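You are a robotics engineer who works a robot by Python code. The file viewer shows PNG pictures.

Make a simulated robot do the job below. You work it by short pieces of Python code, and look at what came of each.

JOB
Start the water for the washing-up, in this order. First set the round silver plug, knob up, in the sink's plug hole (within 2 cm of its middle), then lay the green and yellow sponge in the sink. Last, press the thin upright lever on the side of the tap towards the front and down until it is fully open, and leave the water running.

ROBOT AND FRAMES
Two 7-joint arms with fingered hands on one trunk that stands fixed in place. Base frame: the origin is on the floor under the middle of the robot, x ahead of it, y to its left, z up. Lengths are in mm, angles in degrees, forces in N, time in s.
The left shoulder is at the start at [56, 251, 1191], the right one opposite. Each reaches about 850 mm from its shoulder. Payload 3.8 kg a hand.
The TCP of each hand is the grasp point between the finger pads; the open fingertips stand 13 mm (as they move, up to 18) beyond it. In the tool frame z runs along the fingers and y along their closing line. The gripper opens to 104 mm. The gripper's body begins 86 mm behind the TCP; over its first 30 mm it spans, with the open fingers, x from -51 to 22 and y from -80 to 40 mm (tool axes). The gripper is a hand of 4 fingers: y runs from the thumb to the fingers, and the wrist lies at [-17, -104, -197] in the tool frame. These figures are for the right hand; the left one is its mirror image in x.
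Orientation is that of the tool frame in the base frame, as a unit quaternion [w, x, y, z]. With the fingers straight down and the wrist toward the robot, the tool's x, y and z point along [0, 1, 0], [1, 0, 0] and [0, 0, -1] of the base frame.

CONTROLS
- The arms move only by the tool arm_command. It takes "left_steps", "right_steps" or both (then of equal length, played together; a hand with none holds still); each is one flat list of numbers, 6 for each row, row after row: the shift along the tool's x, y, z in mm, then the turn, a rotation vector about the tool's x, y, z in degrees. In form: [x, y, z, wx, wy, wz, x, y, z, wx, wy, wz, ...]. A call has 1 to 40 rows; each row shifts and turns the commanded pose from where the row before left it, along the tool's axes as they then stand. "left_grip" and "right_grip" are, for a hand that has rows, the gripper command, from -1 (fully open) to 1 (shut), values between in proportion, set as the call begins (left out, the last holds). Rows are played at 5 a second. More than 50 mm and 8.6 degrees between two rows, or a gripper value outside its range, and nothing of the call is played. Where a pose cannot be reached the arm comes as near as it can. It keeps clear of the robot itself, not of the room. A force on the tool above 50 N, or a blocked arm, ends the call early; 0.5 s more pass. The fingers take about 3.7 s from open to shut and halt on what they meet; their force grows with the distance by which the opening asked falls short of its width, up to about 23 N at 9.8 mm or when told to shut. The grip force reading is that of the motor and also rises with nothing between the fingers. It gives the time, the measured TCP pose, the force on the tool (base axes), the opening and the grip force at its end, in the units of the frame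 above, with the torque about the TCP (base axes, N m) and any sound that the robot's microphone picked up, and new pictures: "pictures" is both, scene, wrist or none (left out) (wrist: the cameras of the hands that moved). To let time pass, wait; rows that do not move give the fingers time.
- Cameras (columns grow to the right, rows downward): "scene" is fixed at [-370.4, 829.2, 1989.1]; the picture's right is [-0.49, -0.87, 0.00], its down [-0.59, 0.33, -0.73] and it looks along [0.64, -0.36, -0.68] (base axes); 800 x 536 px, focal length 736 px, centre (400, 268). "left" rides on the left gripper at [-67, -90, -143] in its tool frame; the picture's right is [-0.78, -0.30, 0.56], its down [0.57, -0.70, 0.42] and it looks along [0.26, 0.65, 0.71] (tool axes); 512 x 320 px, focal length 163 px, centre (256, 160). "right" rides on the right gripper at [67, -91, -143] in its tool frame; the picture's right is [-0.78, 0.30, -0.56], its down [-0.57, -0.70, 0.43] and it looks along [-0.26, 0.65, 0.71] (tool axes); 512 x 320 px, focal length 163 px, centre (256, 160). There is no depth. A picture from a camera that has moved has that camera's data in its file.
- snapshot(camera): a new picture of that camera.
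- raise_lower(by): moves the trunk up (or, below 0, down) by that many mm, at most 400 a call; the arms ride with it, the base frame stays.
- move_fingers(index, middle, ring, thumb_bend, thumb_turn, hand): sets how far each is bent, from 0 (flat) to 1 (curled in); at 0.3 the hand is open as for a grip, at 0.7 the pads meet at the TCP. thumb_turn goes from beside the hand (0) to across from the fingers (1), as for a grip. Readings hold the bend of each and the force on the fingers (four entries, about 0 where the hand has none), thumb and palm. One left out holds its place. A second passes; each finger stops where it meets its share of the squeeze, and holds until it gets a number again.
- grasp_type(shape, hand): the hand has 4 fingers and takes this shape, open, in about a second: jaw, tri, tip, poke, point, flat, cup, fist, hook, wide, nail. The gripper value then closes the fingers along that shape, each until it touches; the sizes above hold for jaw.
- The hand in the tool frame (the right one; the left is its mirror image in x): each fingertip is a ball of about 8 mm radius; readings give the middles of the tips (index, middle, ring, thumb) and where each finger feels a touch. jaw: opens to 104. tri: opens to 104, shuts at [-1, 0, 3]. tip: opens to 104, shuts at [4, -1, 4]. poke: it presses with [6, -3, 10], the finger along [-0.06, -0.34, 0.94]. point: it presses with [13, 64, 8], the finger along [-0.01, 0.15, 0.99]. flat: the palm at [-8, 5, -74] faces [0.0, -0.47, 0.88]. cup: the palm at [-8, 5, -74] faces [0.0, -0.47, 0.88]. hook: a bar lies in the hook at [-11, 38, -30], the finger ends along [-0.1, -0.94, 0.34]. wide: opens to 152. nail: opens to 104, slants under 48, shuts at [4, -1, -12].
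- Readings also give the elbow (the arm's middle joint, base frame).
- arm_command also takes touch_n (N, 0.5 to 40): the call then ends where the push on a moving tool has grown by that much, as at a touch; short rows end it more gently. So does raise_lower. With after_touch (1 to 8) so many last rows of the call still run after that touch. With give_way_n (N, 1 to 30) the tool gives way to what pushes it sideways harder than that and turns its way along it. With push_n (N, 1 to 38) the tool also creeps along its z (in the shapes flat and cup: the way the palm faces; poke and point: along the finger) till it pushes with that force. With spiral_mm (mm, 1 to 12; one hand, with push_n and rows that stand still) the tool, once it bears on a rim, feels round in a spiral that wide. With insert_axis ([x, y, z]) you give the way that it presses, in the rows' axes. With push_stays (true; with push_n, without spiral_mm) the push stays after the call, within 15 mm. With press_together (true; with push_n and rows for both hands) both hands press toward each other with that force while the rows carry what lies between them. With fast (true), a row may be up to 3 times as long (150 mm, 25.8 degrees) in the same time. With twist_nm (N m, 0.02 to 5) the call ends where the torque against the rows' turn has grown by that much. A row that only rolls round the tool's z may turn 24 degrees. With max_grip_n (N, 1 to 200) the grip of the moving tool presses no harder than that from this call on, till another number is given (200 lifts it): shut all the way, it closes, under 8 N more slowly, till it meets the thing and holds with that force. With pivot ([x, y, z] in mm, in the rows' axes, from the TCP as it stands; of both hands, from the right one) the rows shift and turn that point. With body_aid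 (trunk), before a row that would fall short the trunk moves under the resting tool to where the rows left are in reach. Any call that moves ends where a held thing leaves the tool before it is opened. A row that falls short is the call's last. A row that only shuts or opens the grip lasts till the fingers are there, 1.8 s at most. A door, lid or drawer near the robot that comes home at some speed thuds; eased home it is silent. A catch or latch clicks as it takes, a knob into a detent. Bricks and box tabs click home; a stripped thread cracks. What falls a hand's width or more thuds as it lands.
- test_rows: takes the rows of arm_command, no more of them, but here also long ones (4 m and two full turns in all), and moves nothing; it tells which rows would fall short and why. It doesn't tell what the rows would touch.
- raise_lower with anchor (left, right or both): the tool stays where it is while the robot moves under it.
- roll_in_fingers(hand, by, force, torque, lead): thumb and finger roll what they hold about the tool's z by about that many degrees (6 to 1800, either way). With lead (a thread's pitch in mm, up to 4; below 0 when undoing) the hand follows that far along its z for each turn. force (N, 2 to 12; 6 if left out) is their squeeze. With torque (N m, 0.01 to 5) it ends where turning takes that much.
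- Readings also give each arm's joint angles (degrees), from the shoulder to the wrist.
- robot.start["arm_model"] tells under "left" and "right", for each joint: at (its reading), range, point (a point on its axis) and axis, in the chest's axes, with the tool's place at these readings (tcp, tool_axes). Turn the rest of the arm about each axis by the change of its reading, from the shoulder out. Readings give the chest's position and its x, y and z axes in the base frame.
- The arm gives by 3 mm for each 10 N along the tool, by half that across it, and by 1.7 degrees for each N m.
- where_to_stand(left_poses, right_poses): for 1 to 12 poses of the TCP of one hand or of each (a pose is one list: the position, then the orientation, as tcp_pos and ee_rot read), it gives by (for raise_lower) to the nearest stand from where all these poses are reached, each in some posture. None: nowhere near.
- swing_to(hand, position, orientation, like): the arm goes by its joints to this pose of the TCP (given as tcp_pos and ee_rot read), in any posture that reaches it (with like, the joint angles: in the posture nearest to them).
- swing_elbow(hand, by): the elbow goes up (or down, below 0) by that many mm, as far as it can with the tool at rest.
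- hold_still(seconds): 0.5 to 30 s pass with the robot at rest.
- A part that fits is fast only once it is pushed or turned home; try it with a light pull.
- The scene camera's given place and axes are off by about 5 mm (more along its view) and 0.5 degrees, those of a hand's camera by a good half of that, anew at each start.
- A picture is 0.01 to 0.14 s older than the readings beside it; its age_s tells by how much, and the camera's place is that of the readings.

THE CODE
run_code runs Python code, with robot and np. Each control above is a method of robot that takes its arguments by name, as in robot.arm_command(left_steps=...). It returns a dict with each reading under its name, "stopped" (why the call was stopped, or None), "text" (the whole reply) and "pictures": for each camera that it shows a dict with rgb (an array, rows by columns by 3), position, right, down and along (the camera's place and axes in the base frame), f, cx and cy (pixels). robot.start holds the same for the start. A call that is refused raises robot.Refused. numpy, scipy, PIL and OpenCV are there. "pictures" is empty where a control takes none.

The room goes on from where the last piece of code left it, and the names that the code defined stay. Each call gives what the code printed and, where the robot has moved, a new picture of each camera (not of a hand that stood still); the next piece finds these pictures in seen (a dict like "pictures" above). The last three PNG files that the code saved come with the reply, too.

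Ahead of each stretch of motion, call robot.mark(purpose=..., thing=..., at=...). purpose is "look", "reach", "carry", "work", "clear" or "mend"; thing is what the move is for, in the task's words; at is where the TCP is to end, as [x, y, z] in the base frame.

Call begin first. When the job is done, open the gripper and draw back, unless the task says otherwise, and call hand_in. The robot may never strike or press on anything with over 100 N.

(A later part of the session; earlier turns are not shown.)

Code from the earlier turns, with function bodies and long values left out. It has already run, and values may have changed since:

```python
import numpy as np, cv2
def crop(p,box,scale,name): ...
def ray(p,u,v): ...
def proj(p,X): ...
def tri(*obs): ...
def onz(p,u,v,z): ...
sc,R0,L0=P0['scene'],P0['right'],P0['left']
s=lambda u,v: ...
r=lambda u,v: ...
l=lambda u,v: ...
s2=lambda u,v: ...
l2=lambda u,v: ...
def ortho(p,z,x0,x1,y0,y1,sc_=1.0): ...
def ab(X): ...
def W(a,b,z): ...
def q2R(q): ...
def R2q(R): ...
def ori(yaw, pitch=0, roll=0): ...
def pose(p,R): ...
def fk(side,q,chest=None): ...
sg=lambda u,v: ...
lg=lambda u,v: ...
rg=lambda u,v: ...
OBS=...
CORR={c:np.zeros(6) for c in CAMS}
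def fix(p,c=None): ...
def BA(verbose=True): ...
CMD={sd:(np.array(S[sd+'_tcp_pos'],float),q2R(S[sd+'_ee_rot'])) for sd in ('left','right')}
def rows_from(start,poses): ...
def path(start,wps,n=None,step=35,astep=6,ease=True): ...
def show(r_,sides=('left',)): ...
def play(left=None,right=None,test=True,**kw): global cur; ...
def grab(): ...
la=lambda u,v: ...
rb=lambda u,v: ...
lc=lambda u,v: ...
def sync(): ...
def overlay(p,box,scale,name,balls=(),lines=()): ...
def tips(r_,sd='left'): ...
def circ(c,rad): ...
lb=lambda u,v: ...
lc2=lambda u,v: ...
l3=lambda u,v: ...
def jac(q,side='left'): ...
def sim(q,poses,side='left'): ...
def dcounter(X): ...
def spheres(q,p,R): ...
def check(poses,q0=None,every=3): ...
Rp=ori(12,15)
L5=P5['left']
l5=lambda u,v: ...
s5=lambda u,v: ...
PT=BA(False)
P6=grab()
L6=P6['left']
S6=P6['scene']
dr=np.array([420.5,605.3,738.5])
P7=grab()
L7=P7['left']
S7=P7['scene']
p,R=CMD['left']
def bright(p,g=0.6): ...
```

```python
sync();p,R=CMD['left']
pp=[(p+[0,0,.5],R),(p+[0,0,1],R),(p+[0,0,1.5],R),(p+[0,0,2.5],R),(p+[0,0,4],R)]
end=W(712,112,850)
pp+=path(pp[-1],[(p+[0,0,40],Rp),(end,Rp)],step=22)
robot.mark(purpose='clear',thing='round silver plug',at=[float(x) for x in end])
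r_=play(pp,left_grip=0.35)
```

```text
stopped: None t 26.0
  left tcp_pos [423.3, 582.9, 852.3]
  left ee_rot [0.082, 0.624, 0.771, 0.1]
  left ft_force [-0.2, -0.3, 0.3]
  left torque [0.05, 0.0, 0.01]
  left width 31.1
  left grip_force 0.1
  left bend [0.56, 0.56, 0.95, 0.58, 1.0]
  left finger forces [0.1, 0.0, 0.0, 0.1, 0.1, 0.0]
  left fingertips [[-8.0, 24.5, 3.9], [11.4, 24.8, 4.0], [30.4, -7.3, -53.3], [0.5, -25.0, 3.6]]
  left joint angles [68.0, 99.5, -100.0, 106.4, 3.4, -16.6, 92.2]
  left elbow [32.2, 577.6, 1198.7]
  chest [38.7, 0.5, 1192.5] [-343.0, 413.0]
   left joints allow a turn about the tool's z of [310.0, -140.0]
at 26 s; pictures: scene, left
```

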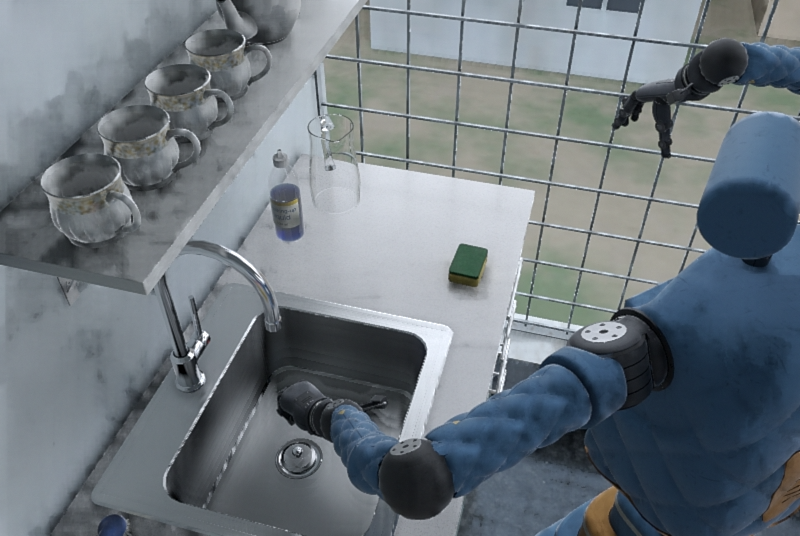

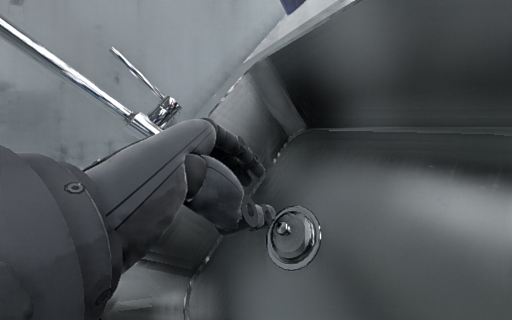

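```python
P8=grab();L8=P8['left'];S8=P8['scene'];sync();p,R=CMD['left']
crop(bright(L8),(250,195,335,280),10,'a.png')
crop(S8,(265,430,335,490),12,'b.png')
crop(L8,(80,30,200,140),9,'c.png')
spc=W(491,-299,923)
for pit in (0,8):
    Rs_=ori(42,pit)
    wps=[(W(668,45,925),ori(14,15)),(W(610,-90,995),ori(24,10)),(W(510,-270,1005),Rs_),(spc+[0,0,52],Rs_)]
    pp=path(CMD['left'],wps);pp2=pp+path(pp[-1],[(spc,Rs_)],n=3)
    print(robot.test_rows(left_steps=rows_from(CMD['left'],pp2))['text'])
    check(pp2,every=2)
```

```text
every row is in reach
left fingertips at the last pose, as now bent (base frame): [[583.0, 146.0, 917.0], [569.0, 161.0, 917.0], [533.0, 153.0, 974.0], [540.0, 119.0, 917.0]]
0 [706. 106. 861.] el [ 427.  382. 1201.] q [ 66. 100. -97. 108.   8. -18.  89.] counter 54 cam tap 107 hand
2 [682.  69. 904.] el [ 423.  385. 1210.] q [ 64. 101. -88. 118.  20. -29.  79.] counter 84 cam tap 85 hand
4 [656.  21. 943.] el [ 436.  374. 1203.] q [ 66.  98. -81. 127.  29. -46.  76.] counter 92 thumb tap 97 hand
6 [633. -37. 978.] el [ 473.  333. 1181.] q [ 71.  87. -74. 130.  36. -67.  76.] counter 105 fing tap 139 hand
8 [607. -96. 996.] el [ 511.  264. 1158.] q [ 76.  72. -72. 129.  39. -85.  81.] counter 111 fing tap 174 fore
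10 [ 574. -159. 1001.] el [ 533.  176. 1143.] q [  79.   56.  -72.  123.   41. -100.   89.] counter 113 fing tap 136 upper
12 [ 539. -222. 1004.] el [ 530.   88. 1136.] q [  81.   40.  -72.  114.   43. -110.   96.] counter 114 fing tap 138 upper
14 [ 507. -276. 1003.] el [ 511.   18. 1135.] q [  83.   28.  -73.  103.   44. -115.  102.] counter 111 fing tap 180 upper
16 [ 491. -299.  975.] el [ 498.   -3. 1122.] q [  81.   23.  -75.   99.   41. -113.  104.] counter 83 fing tap 201 upper
18 [ 491. -299.  940.] el [ 495.    0. 1106.] q [  78.   23.  -77.   98.   39. -110.  105.] counter 48 fing tap 202 upper
19 [ 491. -299.  923.] el [ 494.    2. 1098.] q [  77.   23.  -78.   97.   38. -109.  105.] counter 31 fing tap 203 upper
every row is in reach
left fingertips at the last pose, as now bent (base frame): [[583.0, 146.0, 920.0], [570.0, 161.0, 920.0], [527.0, 148.0, 973.0], [540.0, 120.0, 914.0]]
0 [706. 106. 861.] el [ 427.  382. 1201.] q [ 66. 100. -97. 108.   8. -18.  89.] counter 54 cam tap 107 hand
2 [682.  69. 904.] el [ 423.  385. 1210.] q [ 64. 101. -88. 118.  20. -29.  79.] counter 84 cam tap 85 hand
4 [656.  21. 943.] el [ 436.  374. 1203.] q [ 66.  98. -81. 127.  29. -46.  76.] counter 92 thumb tap 97 hand
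6 [633. -37. 978.] el [ 473.  333. 1181.] q [ 71.  87. -74. 130.  36. -67.  76.] counter 105 fing tap 139 hand
8 [607. -96. 996.] el [ 511.  264. 1158.] q [ 76.  72. -72. 129.  39. -85.  81.] counter 111 fing tap 175 fore
10 [ 574. -159. 1001.] el [ 533.  175. 1140.] q [  78.   56.  -73.  125.   37. -101.   90.] counter 115 fing tap 137 upper
12 [ 539. -222. 1004.] el [ 529.   84. 1131.] q [  81.   40.  -74.  116.   36. -112.   97.] counter 118 fing tap 140 upper
14 [ 507. -276. 1003.] el [ 509.   12. 1138.] q [  84.   27.  -77.  106.   38. -115.  104.] counter 117 fing tap 184 upper
16 [ 491. -299.  975.] el [ 496.  -10. 1128.] q [  83.   22.  -81.  101.   36. -115.  107.] counter 89 fing tap 206 upper
18 [ 491. -299.  940.] el [ 493.   -7. 1111.] q [  80.   22.  -83.  100.   34. -112.  109.] counter 54 fing tap 207 upper
19 [ 491. -299.  923.] el [ 491.   -6. 1103.] q [  78.   22.  -84.   99.   32. -111.  110.] counter 37 fing tap 209 upper
at 26 s; pictures: scene, a.png, b.png, c.png
```

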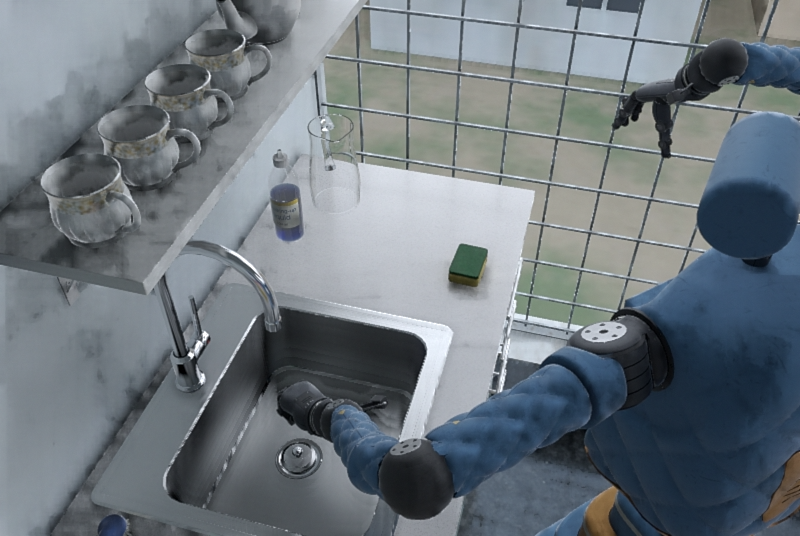

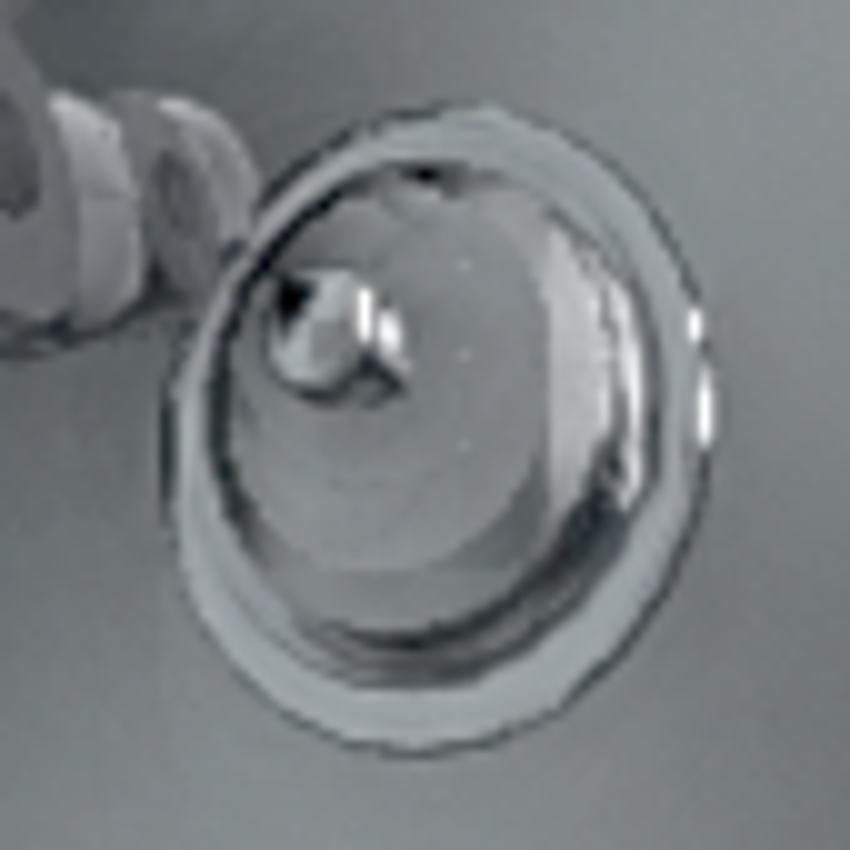

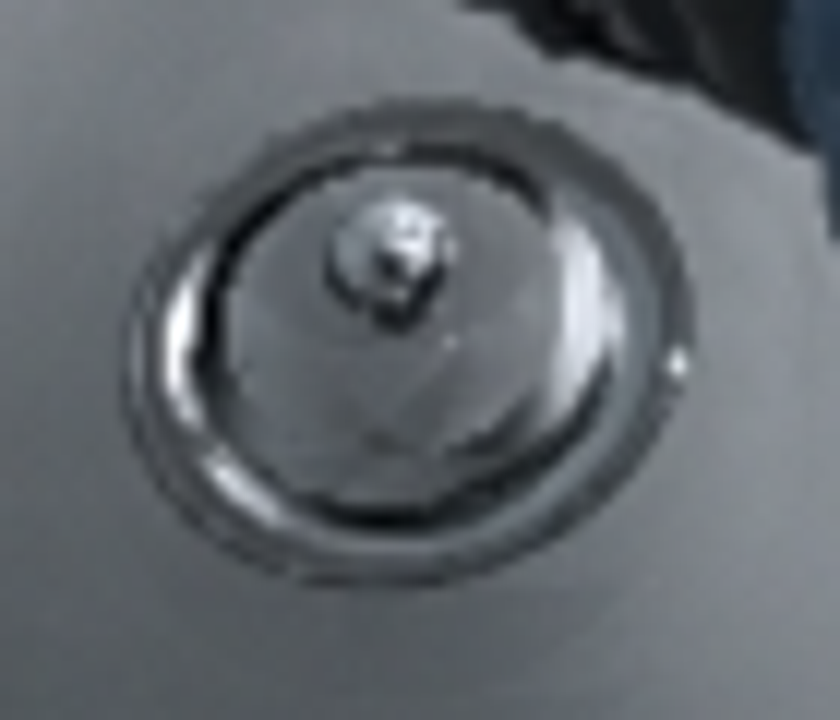

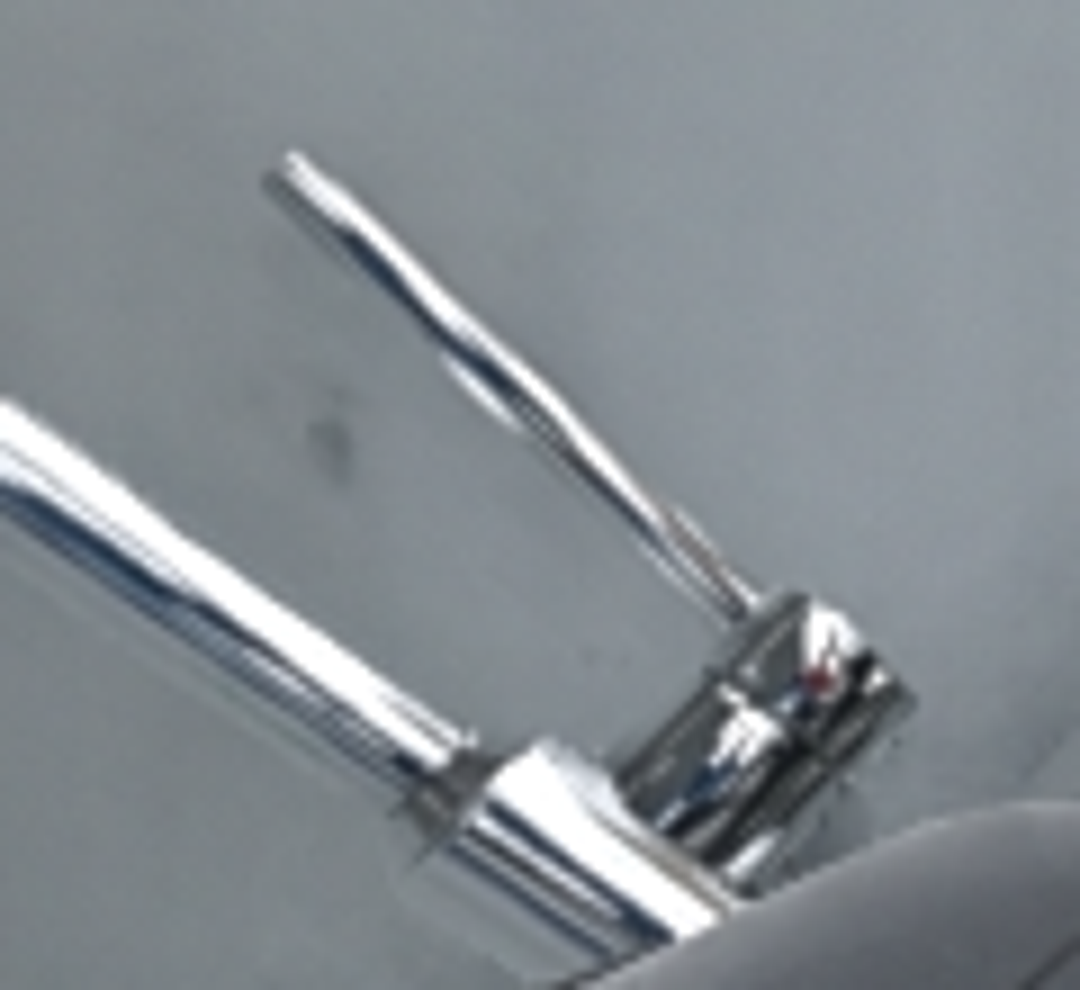

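```python
spc=W(491,-299,925)
Rs_=ori(42,0,-8)
robot.mark(purpose='reach',thing='green and yellow sponge',at=[float(x) for x in spc])
cur=robot.grasp_type(shape='jaw',hand='left');sync()
wps=[(W(668,45,925),ori(14,15)),(W(610,-90,990),ori(24,8,-4)),(W(515,-260,995),Rs_),(spc+[0,0,50],Rs_)]
pp=path(CMD['left'],wps);check(pp)
r_=play(pp,left_grip=-0.7)
```

```text
0 [707. 106. 861.] el [ 427.  382. 1201.] q [ 66. 100. -97. 108.   8. -18.  89.] counter 54 cam tap 107 hand
3 [669.  47. 923.] el [ 425.  383. 1210.] q [ 65. 101. -84. 123.  24. -36.  77.] counter 89 thumb tap 86 hand
6 [633. -35. 974.] el [ 468.  339. 1184.] q [ 71.  89. -74. 129.  38. -62.  76.] counter 102 fing tap 134 hand
9 [ 593. -124.  992.] el [ 519.  242. 1152.] q [ 76.  68. -71. 127.  42. -86.  86.] counter 104 fing tap 167 fore
12 [ 542. -214.  995.] el [ 533.  121. 1132.] q [  79.   46.  -72.  118.   42. -103.  100.] counter 103 fing tap 131 upper
15 [ 497. -290.  981.] el [ 512.   29. 1120.] q [  80.   29.  -74.  106.   41. -109.  108.] counter 87 fing tap 174 upper
16 [ 491. -299.  975.] el [ 507.   20. 1117.] q [  80.   28.  -75.  105.   40. -108.  109.] counter 81 fing tap 182 upper
stopped: None t 31.3
  left tcp_pos [559.4, 136.4, 972.5]
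  left ee_rot [0.063, 0.405, 0.912, -0.027]
  left ft_force [0.4, 0.1, -0.5]
  left torque [-0.02, 0.01, -0.01]
  left width 87.0
  left grip_force 0.0
  left bend [0.36, 0.36, 0.36, 0.37, 0.98]
  left finger forces [0.1, 0.0, 0.1, 0.1, 0.0, 0.0]
  left fingertips [[-12.9, 52.4, 4.0], [11.3, 52.0, 3.8], [34.4, 51.8, 0.9], [0.0, -52.5, 3.0]]
  left joint angles [84.6, 28.7, -81.1, 106.3, 44.3, -105.8, 113.6]
  left elbow [350.2, 379.7, 1139.0]
  chest [39.5, -0.1, 1192.5] [-343.0, 413.0]
   left joints allow a turn about the tool's z of [260.0, -70.0]
at 31 s; pictures: scene, left
```

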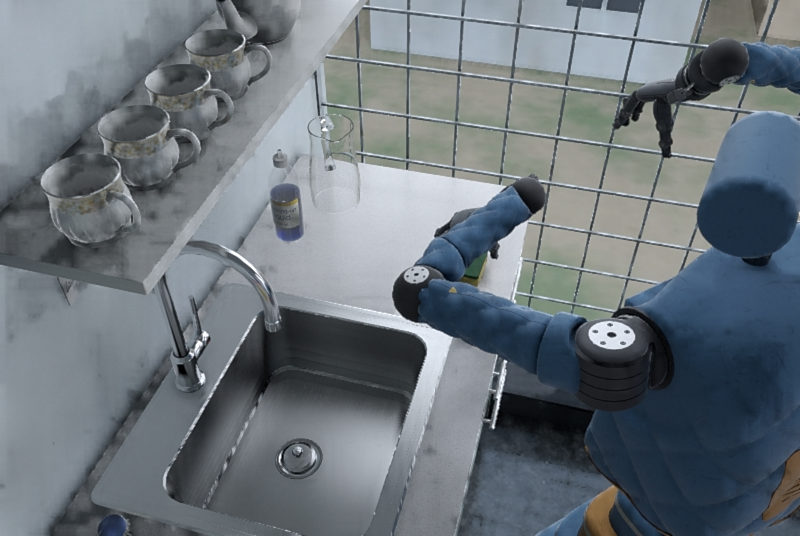

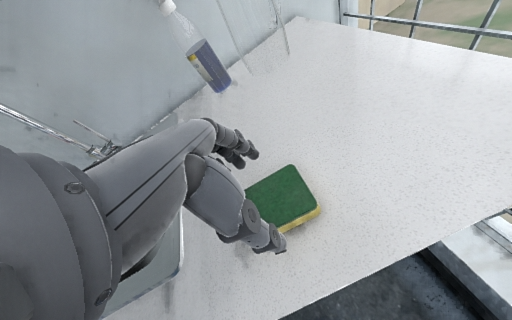

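```python
P9=grab();L9=P9['left'];sync()
overlay(L9,(200,120,340,270),7,'a.png',[(t,8,(255,0,0)) for t in tips(cur)],[([PT['sp%d'%i] for i in (1,2,3,4,1)],(255,0,255))])
crop(L9,(0,90,140,180),8,'b.png')
```

```text
at 31 s; pictures: a.png, b.png
```

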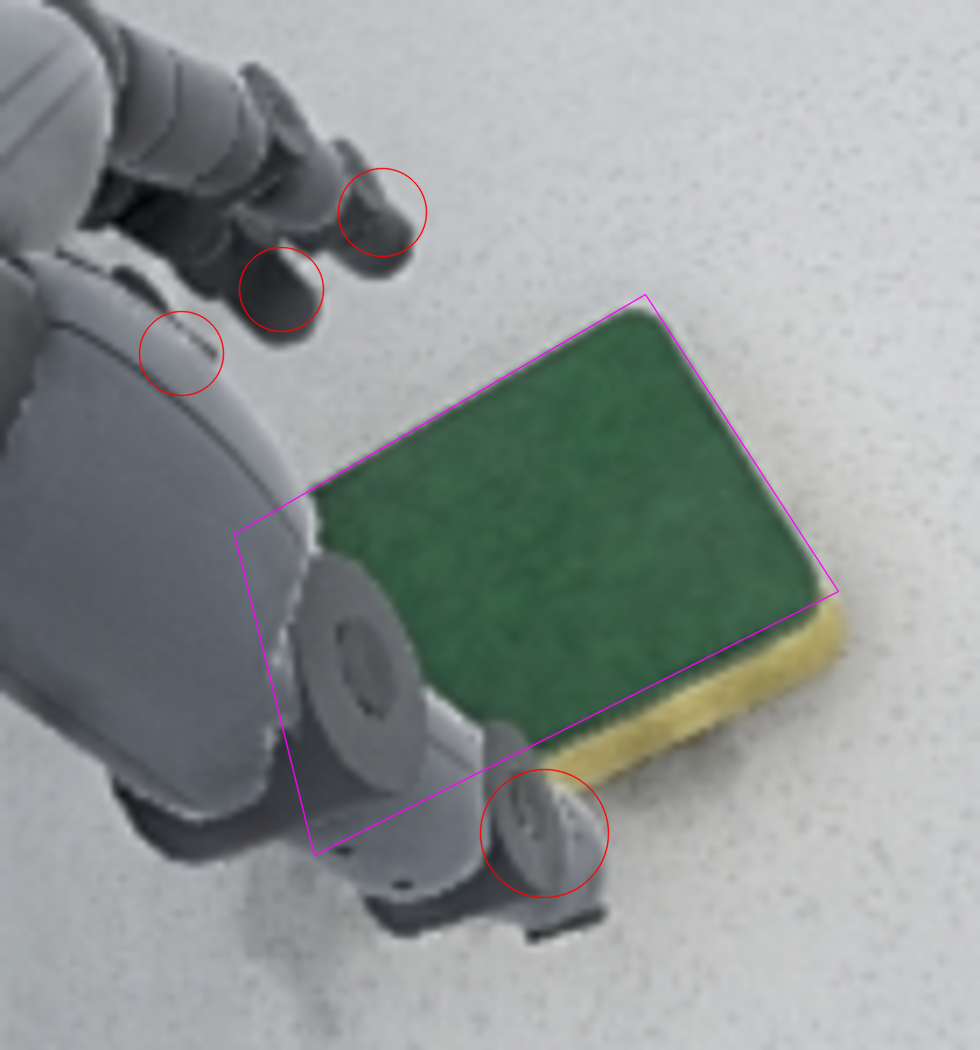

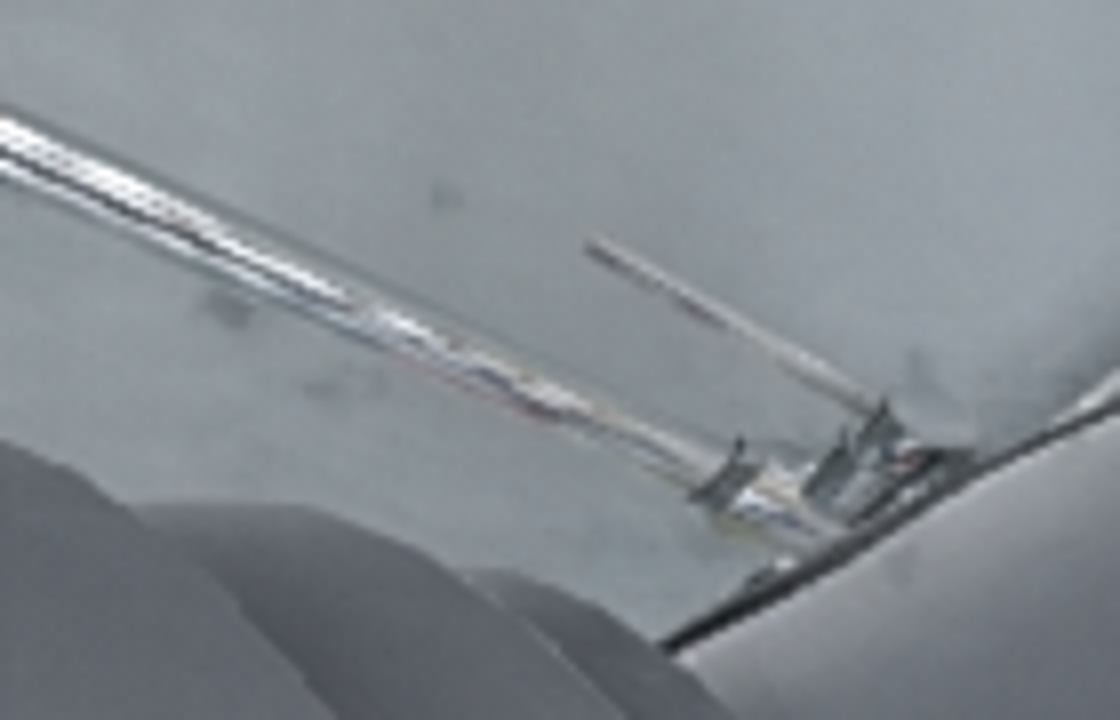

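```python
spc=W(490,-301,927.5)
r_=play(path(CMD['left'],[(spc,Rs_)],n=5))
if max(r_['left_finger forces'])<1.5 and not r_['stopped']:
    r_=play([CMD['left']]*5,left_grip=1,max_grip_n=9)
```

```text
stopped: None t 32.7
  left tcp_pos [559.2, 133.7, 927.2]
  left ee_rot [0.064, 0.405, 0.912, -0.026]
  left ft_force [-0.7, 0.8, -0.6]
  left torque [-0.01, 0.03, 0.03]
  left width 87.0
  left grip_force 0.2
  left bend [0.36, 0.36, 0.36, 0.37, 0.98]
  left finger forces [0.0, 0.1, 0.1, 0.0, 0.0, 0.0]
  left fingertips [[-12.9, 52.4, 4.0], [11.3, 52.0, 3.8], [34.4, 51.8, 0.9], [0.0, -52.5, 3.0]]
  left joint angles [80.1, 28.0, -83.5, 104.4, 39.5, -102.4, 115.0]
  left elbow [343.6, 375.5, 1111.9]
  chest [39.5, -0.2, 1192.5] [-343.0, 413.0]
   left joints allow a turn about the tool's z of [260.0, -70.0]
stopped: None t 37.7
  left tcp_pos [559.4, 133.8, 927.7]
  left ee_rot [0.063, 0.405, 0.912, -0.027]
  left ft_force [-0.1, -0.5, -0.1]
  left torque [-0.03, -0.02, -0.02]
  left width 11.8
  left grip_force 9.7
  left bend [0.7, 0.71, 0.7, 0.6, 0.99]
  left finger forces [0.1, 0.0, 0.1, 0.1, 0.1, 0.0]
  left fingertips [[-7.4, 2.4, 4.8], [11.1, 2.3, 4.5], [30.5, 3.8, 2.5], [-1.2, -36.7, 3.6]]
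  left joint angles [80.2, 28.0, -83.4, 104.4, 39.6, -102.4, 115.0]
  left elbow [344.2, 376.4, 1116.5]
  chest [39.5, -0.2, 1192.5] [-343.0, 413.0]
   left_mean force [-0.06, -0.05, 0.15]
   right_mean force [-0.02, -0.19, 0.01]
   left joints allow a turn about the tool's z of [260.0, -70.0]
at 38 s; pictures: scene, left
```

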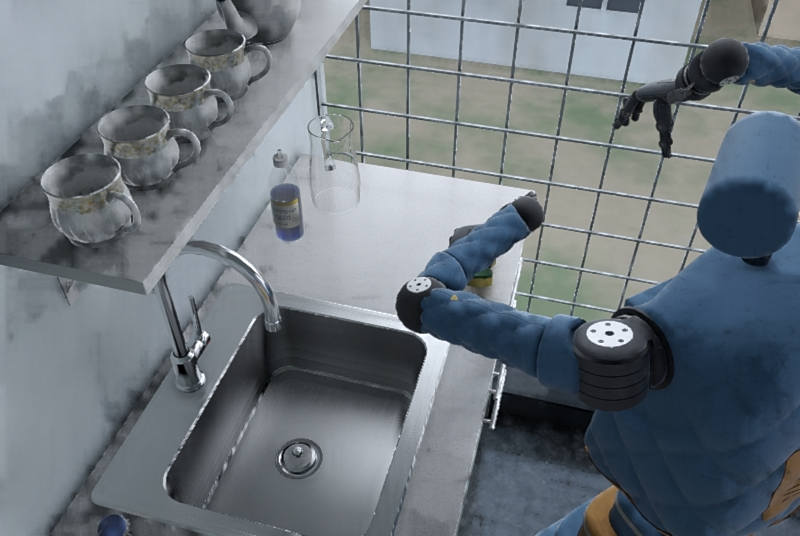

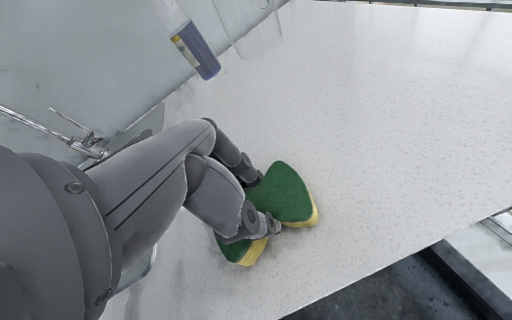

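```python
P10=grab();L10=P10['left'];sync()
crop(L10,(190,120,340,280),6,'a.png')
rr=robot.snapshot(camera='right')['pictures']['right'];rr['cam']='right'
crop(rr,(20,40,180,170),6,'b.png')
print(cur['text'])
p,R=CMD['left']
for yaw,tgt in ((15,W(715,10,762)),(25,W(720,15,762))):
    Rq=ori(yaw,0,-8)
    wps=[(p+[0,0,45],Rs_),(W(570,-170,995),ori((42+yaw)/2+5,0,-8)),(W(650,-30,975),Rq),(W(695,5,880),Rq),(tgt+[0,0,40],Rq),(tgt,Rq)]
    pp=path(CMD['left'],wps)
    print(robot.test_rows(left_steps=rows_from(CMD['left'],pp))['text']);check(pp,every=2)
```

```text
time_s: 37.7
left_tcp_pos: [559.4, 133.8, 927.7]
left_ee_rot: [0.063, 0.405, 0.912, -0.027]
left_ft_force: [-0.1, -0.5, -0.1]
left_mean force: [-0.06, -0.05, 0.15]
left_torque: [-0.03, -0.02, -0.02]
left_width: 11.8
left_grip_force: 9.7
left_shape: jaw
left_bend: [0.7, 0.71, 0.7, 0.6, 0.99]
left_finger forces: [0.1, 0.0, 0.1, 0.1, 0.1, 0.0]
left_fingertips: [[-7.4, 2.4, 4.8], [11.1, 2.3, 4.5], [30.5, 3.8, 2.5], [-1.2, -36.7, 3.6]]
left_joint angles: [80.2, 28.0, -83.4, 104.4, 39.6, -102.4, 115.0]
left_elbow: [344.2, 376.4, 1116.5]
right_tcp_pos: [432.8, -153.4, 1222.0]
right_ee_rot: [0.0, 0.708, 0.707, -0.001]
right_ft_force: [-0.6, -0.1, -0.6]
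right_mean force: [-0.02, -0.19, 0.01]
right_torque: [-0.02, 0.0, 0.01]
right_width: 104.0
right_grip_force: 0.0
right_shape: jaw
right_bend: [0.3, 0.3, 0.3, 0.3, 0.98]
right_finger forces: [0.1, 0.0, 0.1, 0.1, 0.0, 0.0]
right_fingertips: [[11.5, 59.4, 3.2], [-10.7, 60.0, 4.5], [-35.0, 59.9, 0.3], [0.8, -60.1, 0.4]]
right_joint angles: [124.2, 42.5, -75.9, 120.1, -91.4, 100.3, -103.3]
right_elbow: [281.0, -445.5, 1323.3]
left joints allow a turn about the tool's z of: [260.0, -70.0]
trunk travel left (down, up): [-343.0, 413.0]
chest position: [39.5, -0.2, 1192.5]
chest axes: [[0.995, 0.0, -0.1002], [0.0, 1.0, 0.0002], [0.1002, -0.0002, 0.995]]
every row is in reach
left fingertips at the last pose, as now bent (base frame): [[503.0, 506.0, 758.0], [498.0, 523.0, 754.0], [495.0, 542.0, 755.0], [464.0, 501.0, 758.0]]
0 [ 490. -301.  943.] el [ 509.   21. 1123.] q [  81.   28.  -82.  104.   41. -103.  114.] counter 49 fing tap 180 upper
2 [ 495. -293.  980.] el [ 516.   30. 1141.] q [  84.   30.  -80.  107.   44. -105.  111.] counter 86 fing tap 170 upper
4 [ 533. -231.  992.] el [ 535.  108. 1150.] q [ 84.  45. -78. 116.  47. -99. 104.] counter 98 fing tap 130 upper
6 [ 575. -161.  995.] el [ 531.  199. 1160.] q [ 83.  61. -76. 122.  49. -89.  93.] counter 101 fing tap 144 upper
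8 [610. -94. 990.] el [ 504.  282. 1173.] q [ 81.  77. -75. 123.  54. -74.  77.] counter 96 fing tap 158 fore
10 [644. -37. 978.] el [ 473.  333. 1186.] q [ 79.  87. -77. 119.  62. -58.  58.] counter 94 fing tap 110 hand
12 [675.  -8. 937.] el [ 467.  340. 1185.] q [ 75.  89. -80. 111.  64. -47.  50.] counter 77 fing tap 69 hand
14 [699.   7. 867.] el [ 476.  328. 1170.] q [ 69.  86. -86. 102.  60. -35.  50.] counter 66 fing tap 60 fore
16 [715.  10. 800.] el [ 489.  303. 1146.] q [ 64.  79. -89.  91.  57. -26.  52.] counter 69 fing tap 86 fore
18 [715.  10. 762.] el [ 494.  289. 1128.] q [ 60.  75. -90.  86.  52. -21.  56.] counter 38 fing tap 111 fore
every row is in reach
left fingertips at the last pose, as now bent (base frame): [[504.0, 513.0, 758.0], [497.0, 530.0, 755.0], [490.0, 548.0, 755.0], [466.0, 503.0, 758.0]]
0 [ 490. -301.  942.] el [ 509.   21. 1122.] q [  81.   28.  -83.  104.   41. -103.  114.] counter 48 fing tap 180 upper
2 [ 494. -295.  979.] el [ 515.   26. 1140.] q [  84.   30.  -80.  106.   44. -105.  112.] counter 85 fing tap 173 upper
4 [ 528. -239.  991.] el [ 533.   91. 1148.] q [  84.   42.  -78.  114.   46. -102.  107.] counter 97 fing tap 135 upper
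6 [ 570. -170.  995.] el [ 535.  176. 1157.] q [ 83.  57. -76. 121.  48. -96. 100.] counter 101 fing tap 135 upper
8 [ 603. -108.  991.] el [ 515.  255. 1168.] q [ 81.  71. -75. 124.  51. -83.  89.] counter 98 fing tap 162 fore
10 [635. -49. 982.] el [ 485.  316. 1181.] q [ 79.  84. -76. 122.  55. -69.  75.] counter 97 fing tap 131 hand
12 [665. -16. 957.] el [ 470.  336. 1185.] q [ 76.  88. -78. 117.  56. -58.  67.] counter 92 fing tap 91 hand
14 [691.   3. 891.] el [ 474.  331. 1175.] q [ 70.  87. -83. 108.  51. -46.  67.] counter 73 fing tap 79 fore
16 [715.  14. 830.] el [ 484.  313. 1156.] q [ 66.  82. -87.  98.  48. -36.  68.] counter 81 fing tap 81 fore
18 [720.  15. 774.] el [ 492.  293. 1133.] q [ 60.  77. -89.  90.  41. -29.  74.] counter 50 fing tap 109 fore
19 [720.  15. 762.] el [ 493.  289. 1127.] q [ 59.  75. -89.  88.  39. -28.  76.] counter 38 fing tap 116 fore
at 38 s; pictures: scene, a.png, b.png
```

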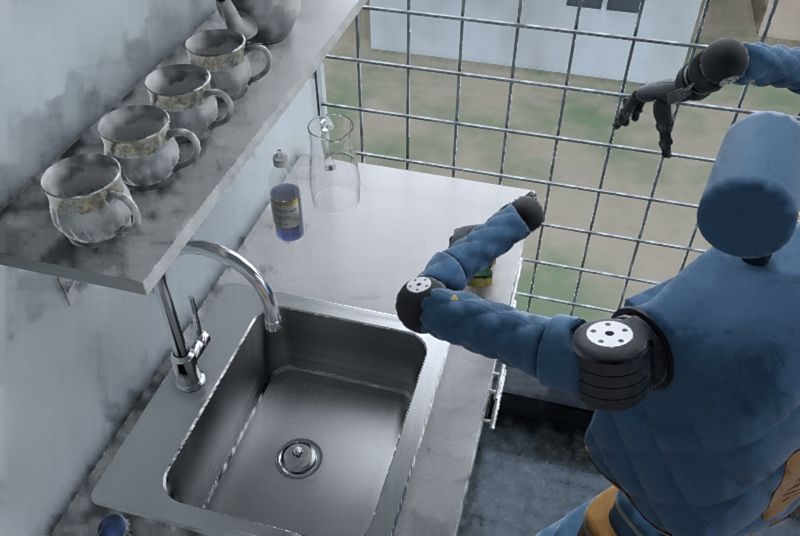

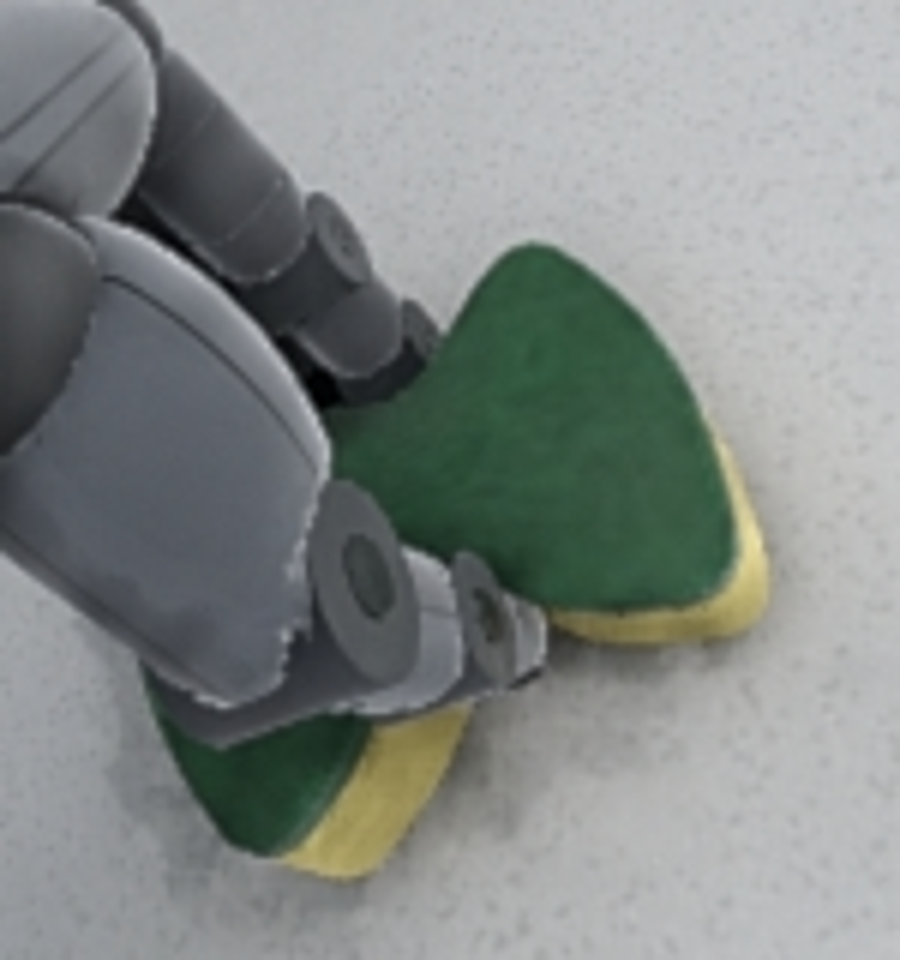

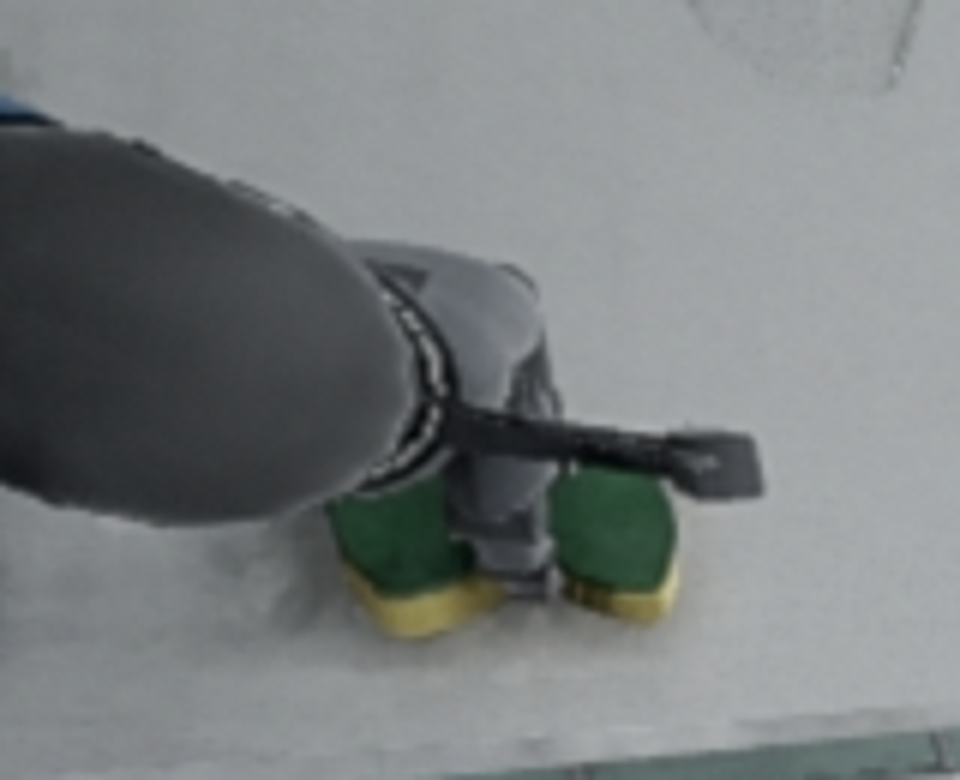

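```python
Rq=ori(20,0,-8);tgt=W(720,2,759)
wps=[(p+[0,0,45],Rs_),(W(570,-170,995),ori(36,0,-8)),(W(650,-30,978),Rq),(W(697,0,880),Rq),(tgt+[0,0,20],Rq)]
pp=path(CMD['left'],wps,step=32)
robot.mark(purpose='carry',thing='green and yellow sponge',at=[float(x) for x in tgt])
r_=play(pp)
```

```text
stopped: None t 42.8
  left tcp_pos [506.4, 511.0, 777.1]
  left ee_rot [0.057, 0.572, 0.817, -0.04]
  left ft_force [0.1, -0.6, 0.1]
  left torque [0.01, -0.01, 0.02]
  left width 10.6
  left grip_force 8.8
  left bend [0.7, 0.71, 0.7, 0.6, 0.99]
  left finger forces [0.0, 0.1, 0.1, 0.1, 0.1, 0.0]
  left fingertips [[-7.4, 2.4, 4.8], [11.1, 2.3, 4.5], [30.5, 3.8, 2.5], [0.2, -36.5, 2.9]]
  left joint angles [62.1, 76.5, -89.8, 90.1, 45.5, -27.3, 66.4]
  left elbow [145.7, 554.7, 1134.3]
  chest [39.3, 1.6, 1191.9] [-343.0, 413.0]
   left joints allow a turn about the tool's z of [10.0, -140.0]
at 43 s; pictures: scene, left
```

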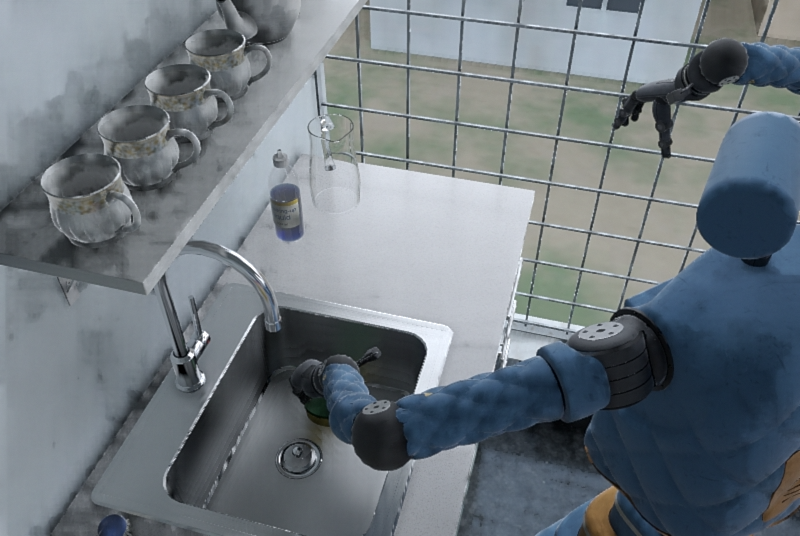

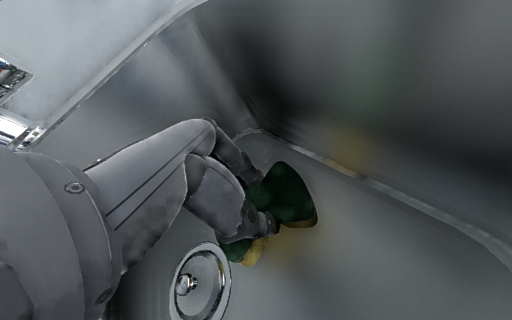

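```python
P11=grab();sync()
r_=play(path(CMD['left'],[(tgt+[0,0,-3],Rq)],n=6,ease=False),touch_n=1.5)
```

```text
stopped: None t 45.1
  left tcp_pos [509.9, 508.5, 758.2]
  left ee_rot [0.057, 0.572, 0.817, -0.04]
  left ft_force [0.5, 0.2, 0.9]
  left torque [-0.01, 0.02, 0.01]
  left width 10.6
  left grip_force 9.1
  left bend [0.7, 0.71, 0.7, 0.6, 1.0]
  left finger forces [0.0, 0.1, 0.0, 0.1, 0.0, 0.0]
  left fingertips [[-7.4, 2.4, 4.8], [11.1, 2.3, 4.5], [30.5, 3.8, 2.5], [0.2, -36.5, 2.9]]
  left joint angles [59.8, 74.1, -89.3, 87.5, 42.7, -25.8, 69.1]
  left elbow [151.4, 551.3, 1123.1]
  chest [39.2, 1.5, 1191.9] [-343.0, 413.0]
   left joints allow a turn about the tool's z of [10.0, -130.0]
at 45 s; pictures: scene, left
```

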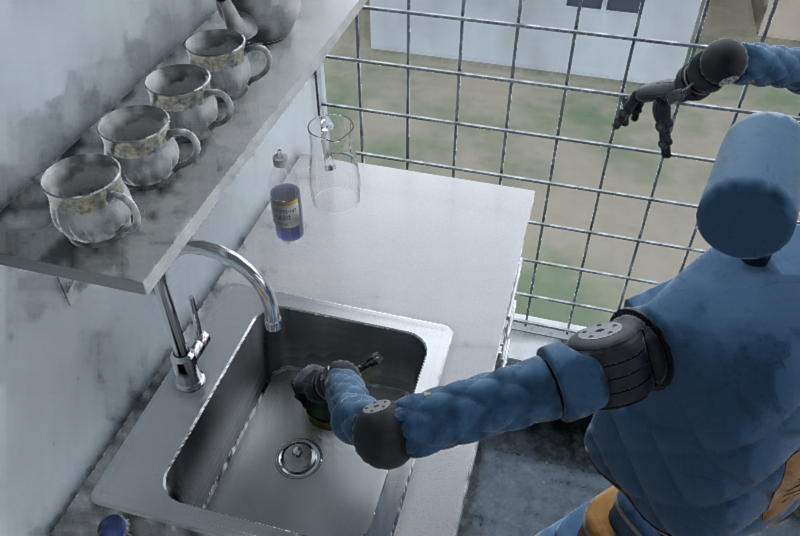

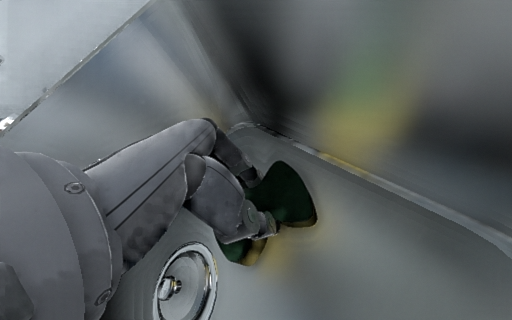

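```python
sync();p,R=CMD['left']
robot.mark(purpose='clear',thing='green and yellow sponge',at=[float(x) for x in p+[0,0,70]])
r_=play([(p,R)]*4,left_grip=-0.9)
l8=lambda u,v:(L8,80+u/9,30+v/9)
l6=lambda u,v:(L6,50+u/8,v/8)
l9=lambda u,v:(L9,u/8,90+v/8)
st=lambda u,v:(sc,130+u/5,220+v/5)
OBS['levtip']=[st(306,385),(L5,60+542/8,90+184/8),l8(281,167),l9(590,244)]
OBS['red']=[st(391,607),l8(820,681),l6(750,502),l9(905,459)]
OBS['levbase']=[st(346,575),l8(745,630),l6(678,447),l9(873,412)]
PT=BA(False);print(CORR)
for n in ('drain','levtip','red','levbase','spout','corner'): print(n,PT[n],ab(PT[n]),[np.round(proj(fix(p),PT[n])-[u,v],1).tolist() for p,u,v in OBS[n]])
# wall marks
X,e=tri((fix(L8),)+l8(332,440)[1:],(fix(L6),)+l6(280,305)[1:],(fix(L9),)+l9(228,308)[1:]);print('wall',ab(X),e)
print('wall/counter',ab(onz(fix(sc),240,248,909)),ab(onz(fix(sc),130,410,909)))
```

```text
stopped: None t 47.1
  left tcp_pos [509.7, 508.2, 757.9]
  left ee_rot [0.057, 0.572, 0.817, -0.039]
  left ft_force [-0.8, 0.2, -0.6]
  left torque [0.02, 0.02, -0.04]
  left width 97.6
  left grip_force 0.1
  left bend [0.33, 0.32, 0.32, 0.33, 0.98]
  left finger forces [0.0, 0.0, 0.0, 0.0, 0.0, 0.1]
  left fingertips [[-12.6, 57.4, 3.1], [11.0, 57.1, 3.7], [35.1, 56.8, -0.1], [-0.2, -57.6, 1.8]]
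  left joint angles [59.7, 74.1, -89.3, 87.4, 42.6, -25.7, 69.1]
  left elbow [149.4, 554.6, 1123.3]
  chest [39.3, 1.6, 1191.9] [-343.0, 413.0]
   left_mean force [0.14, 0.04, 0.56]
   right_mean force [-0.09, -0.12, -0.21]
   left joints allow a turn about the tool's z of [10.0, -130.0]
{'scene': array([ 6.4,  5.4,  8.1,  0. , -0.1,  0.1]), 'right': array([ 3.3,  3.8,  2.7, -0.1,  0.2,  0.2]), 'left': array([ 1.8,  1.8,  3.9, -0.2,  0.1, -0.1])}
drain [419.9 603.1 735.5] [723.3 129.6 735.5] [[0.5, 0.4], [-0.2, 0.4], [-0.1, -0.6]]
levtip [ 604.1  693.4 1064.9] [ 917.4   63.1 1064.9] [[0.4, -0.1], [-0.9, -0.2], [1.0, 0.8], [-0.8, -0.5]]
red [588.3 688.8 959.3] [903.1  71.1 959.3] [[-0.4, 0.4], [1.2, 0.5], [-0.4, -0.9], [0.1, -0.2]]
levbase [598.8 698.9 974.3] [917.6  70.8 974.3] [[-0.0, -0.3], [1.2, 0.4], [-0.6, -0.0], [-0.1, -0.0]]
spout [ 425.6  607.3 1105.5] [ 730.4  128.4 1105.5] [[0.1, 0.2], [-0.2, -0.2]]
corner [ 713.5 -161.7  907.5] [ 390.2 -618.9  907.5] [[-0.3, 0.0], [0.1, -0.6], [-0.1, 0.1], [0.1, -0.1], [0.2, -0.0]]
wall [ 903.5  105.1 1053.5] [[-20.6, -6.5], [-43.5, -31.4], [37.2, 6.1]]
wall/counter [ 987.6 -236.5  909. ] [992.6 215.8 909. ]
at 47 s; pictures: scene, left
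```

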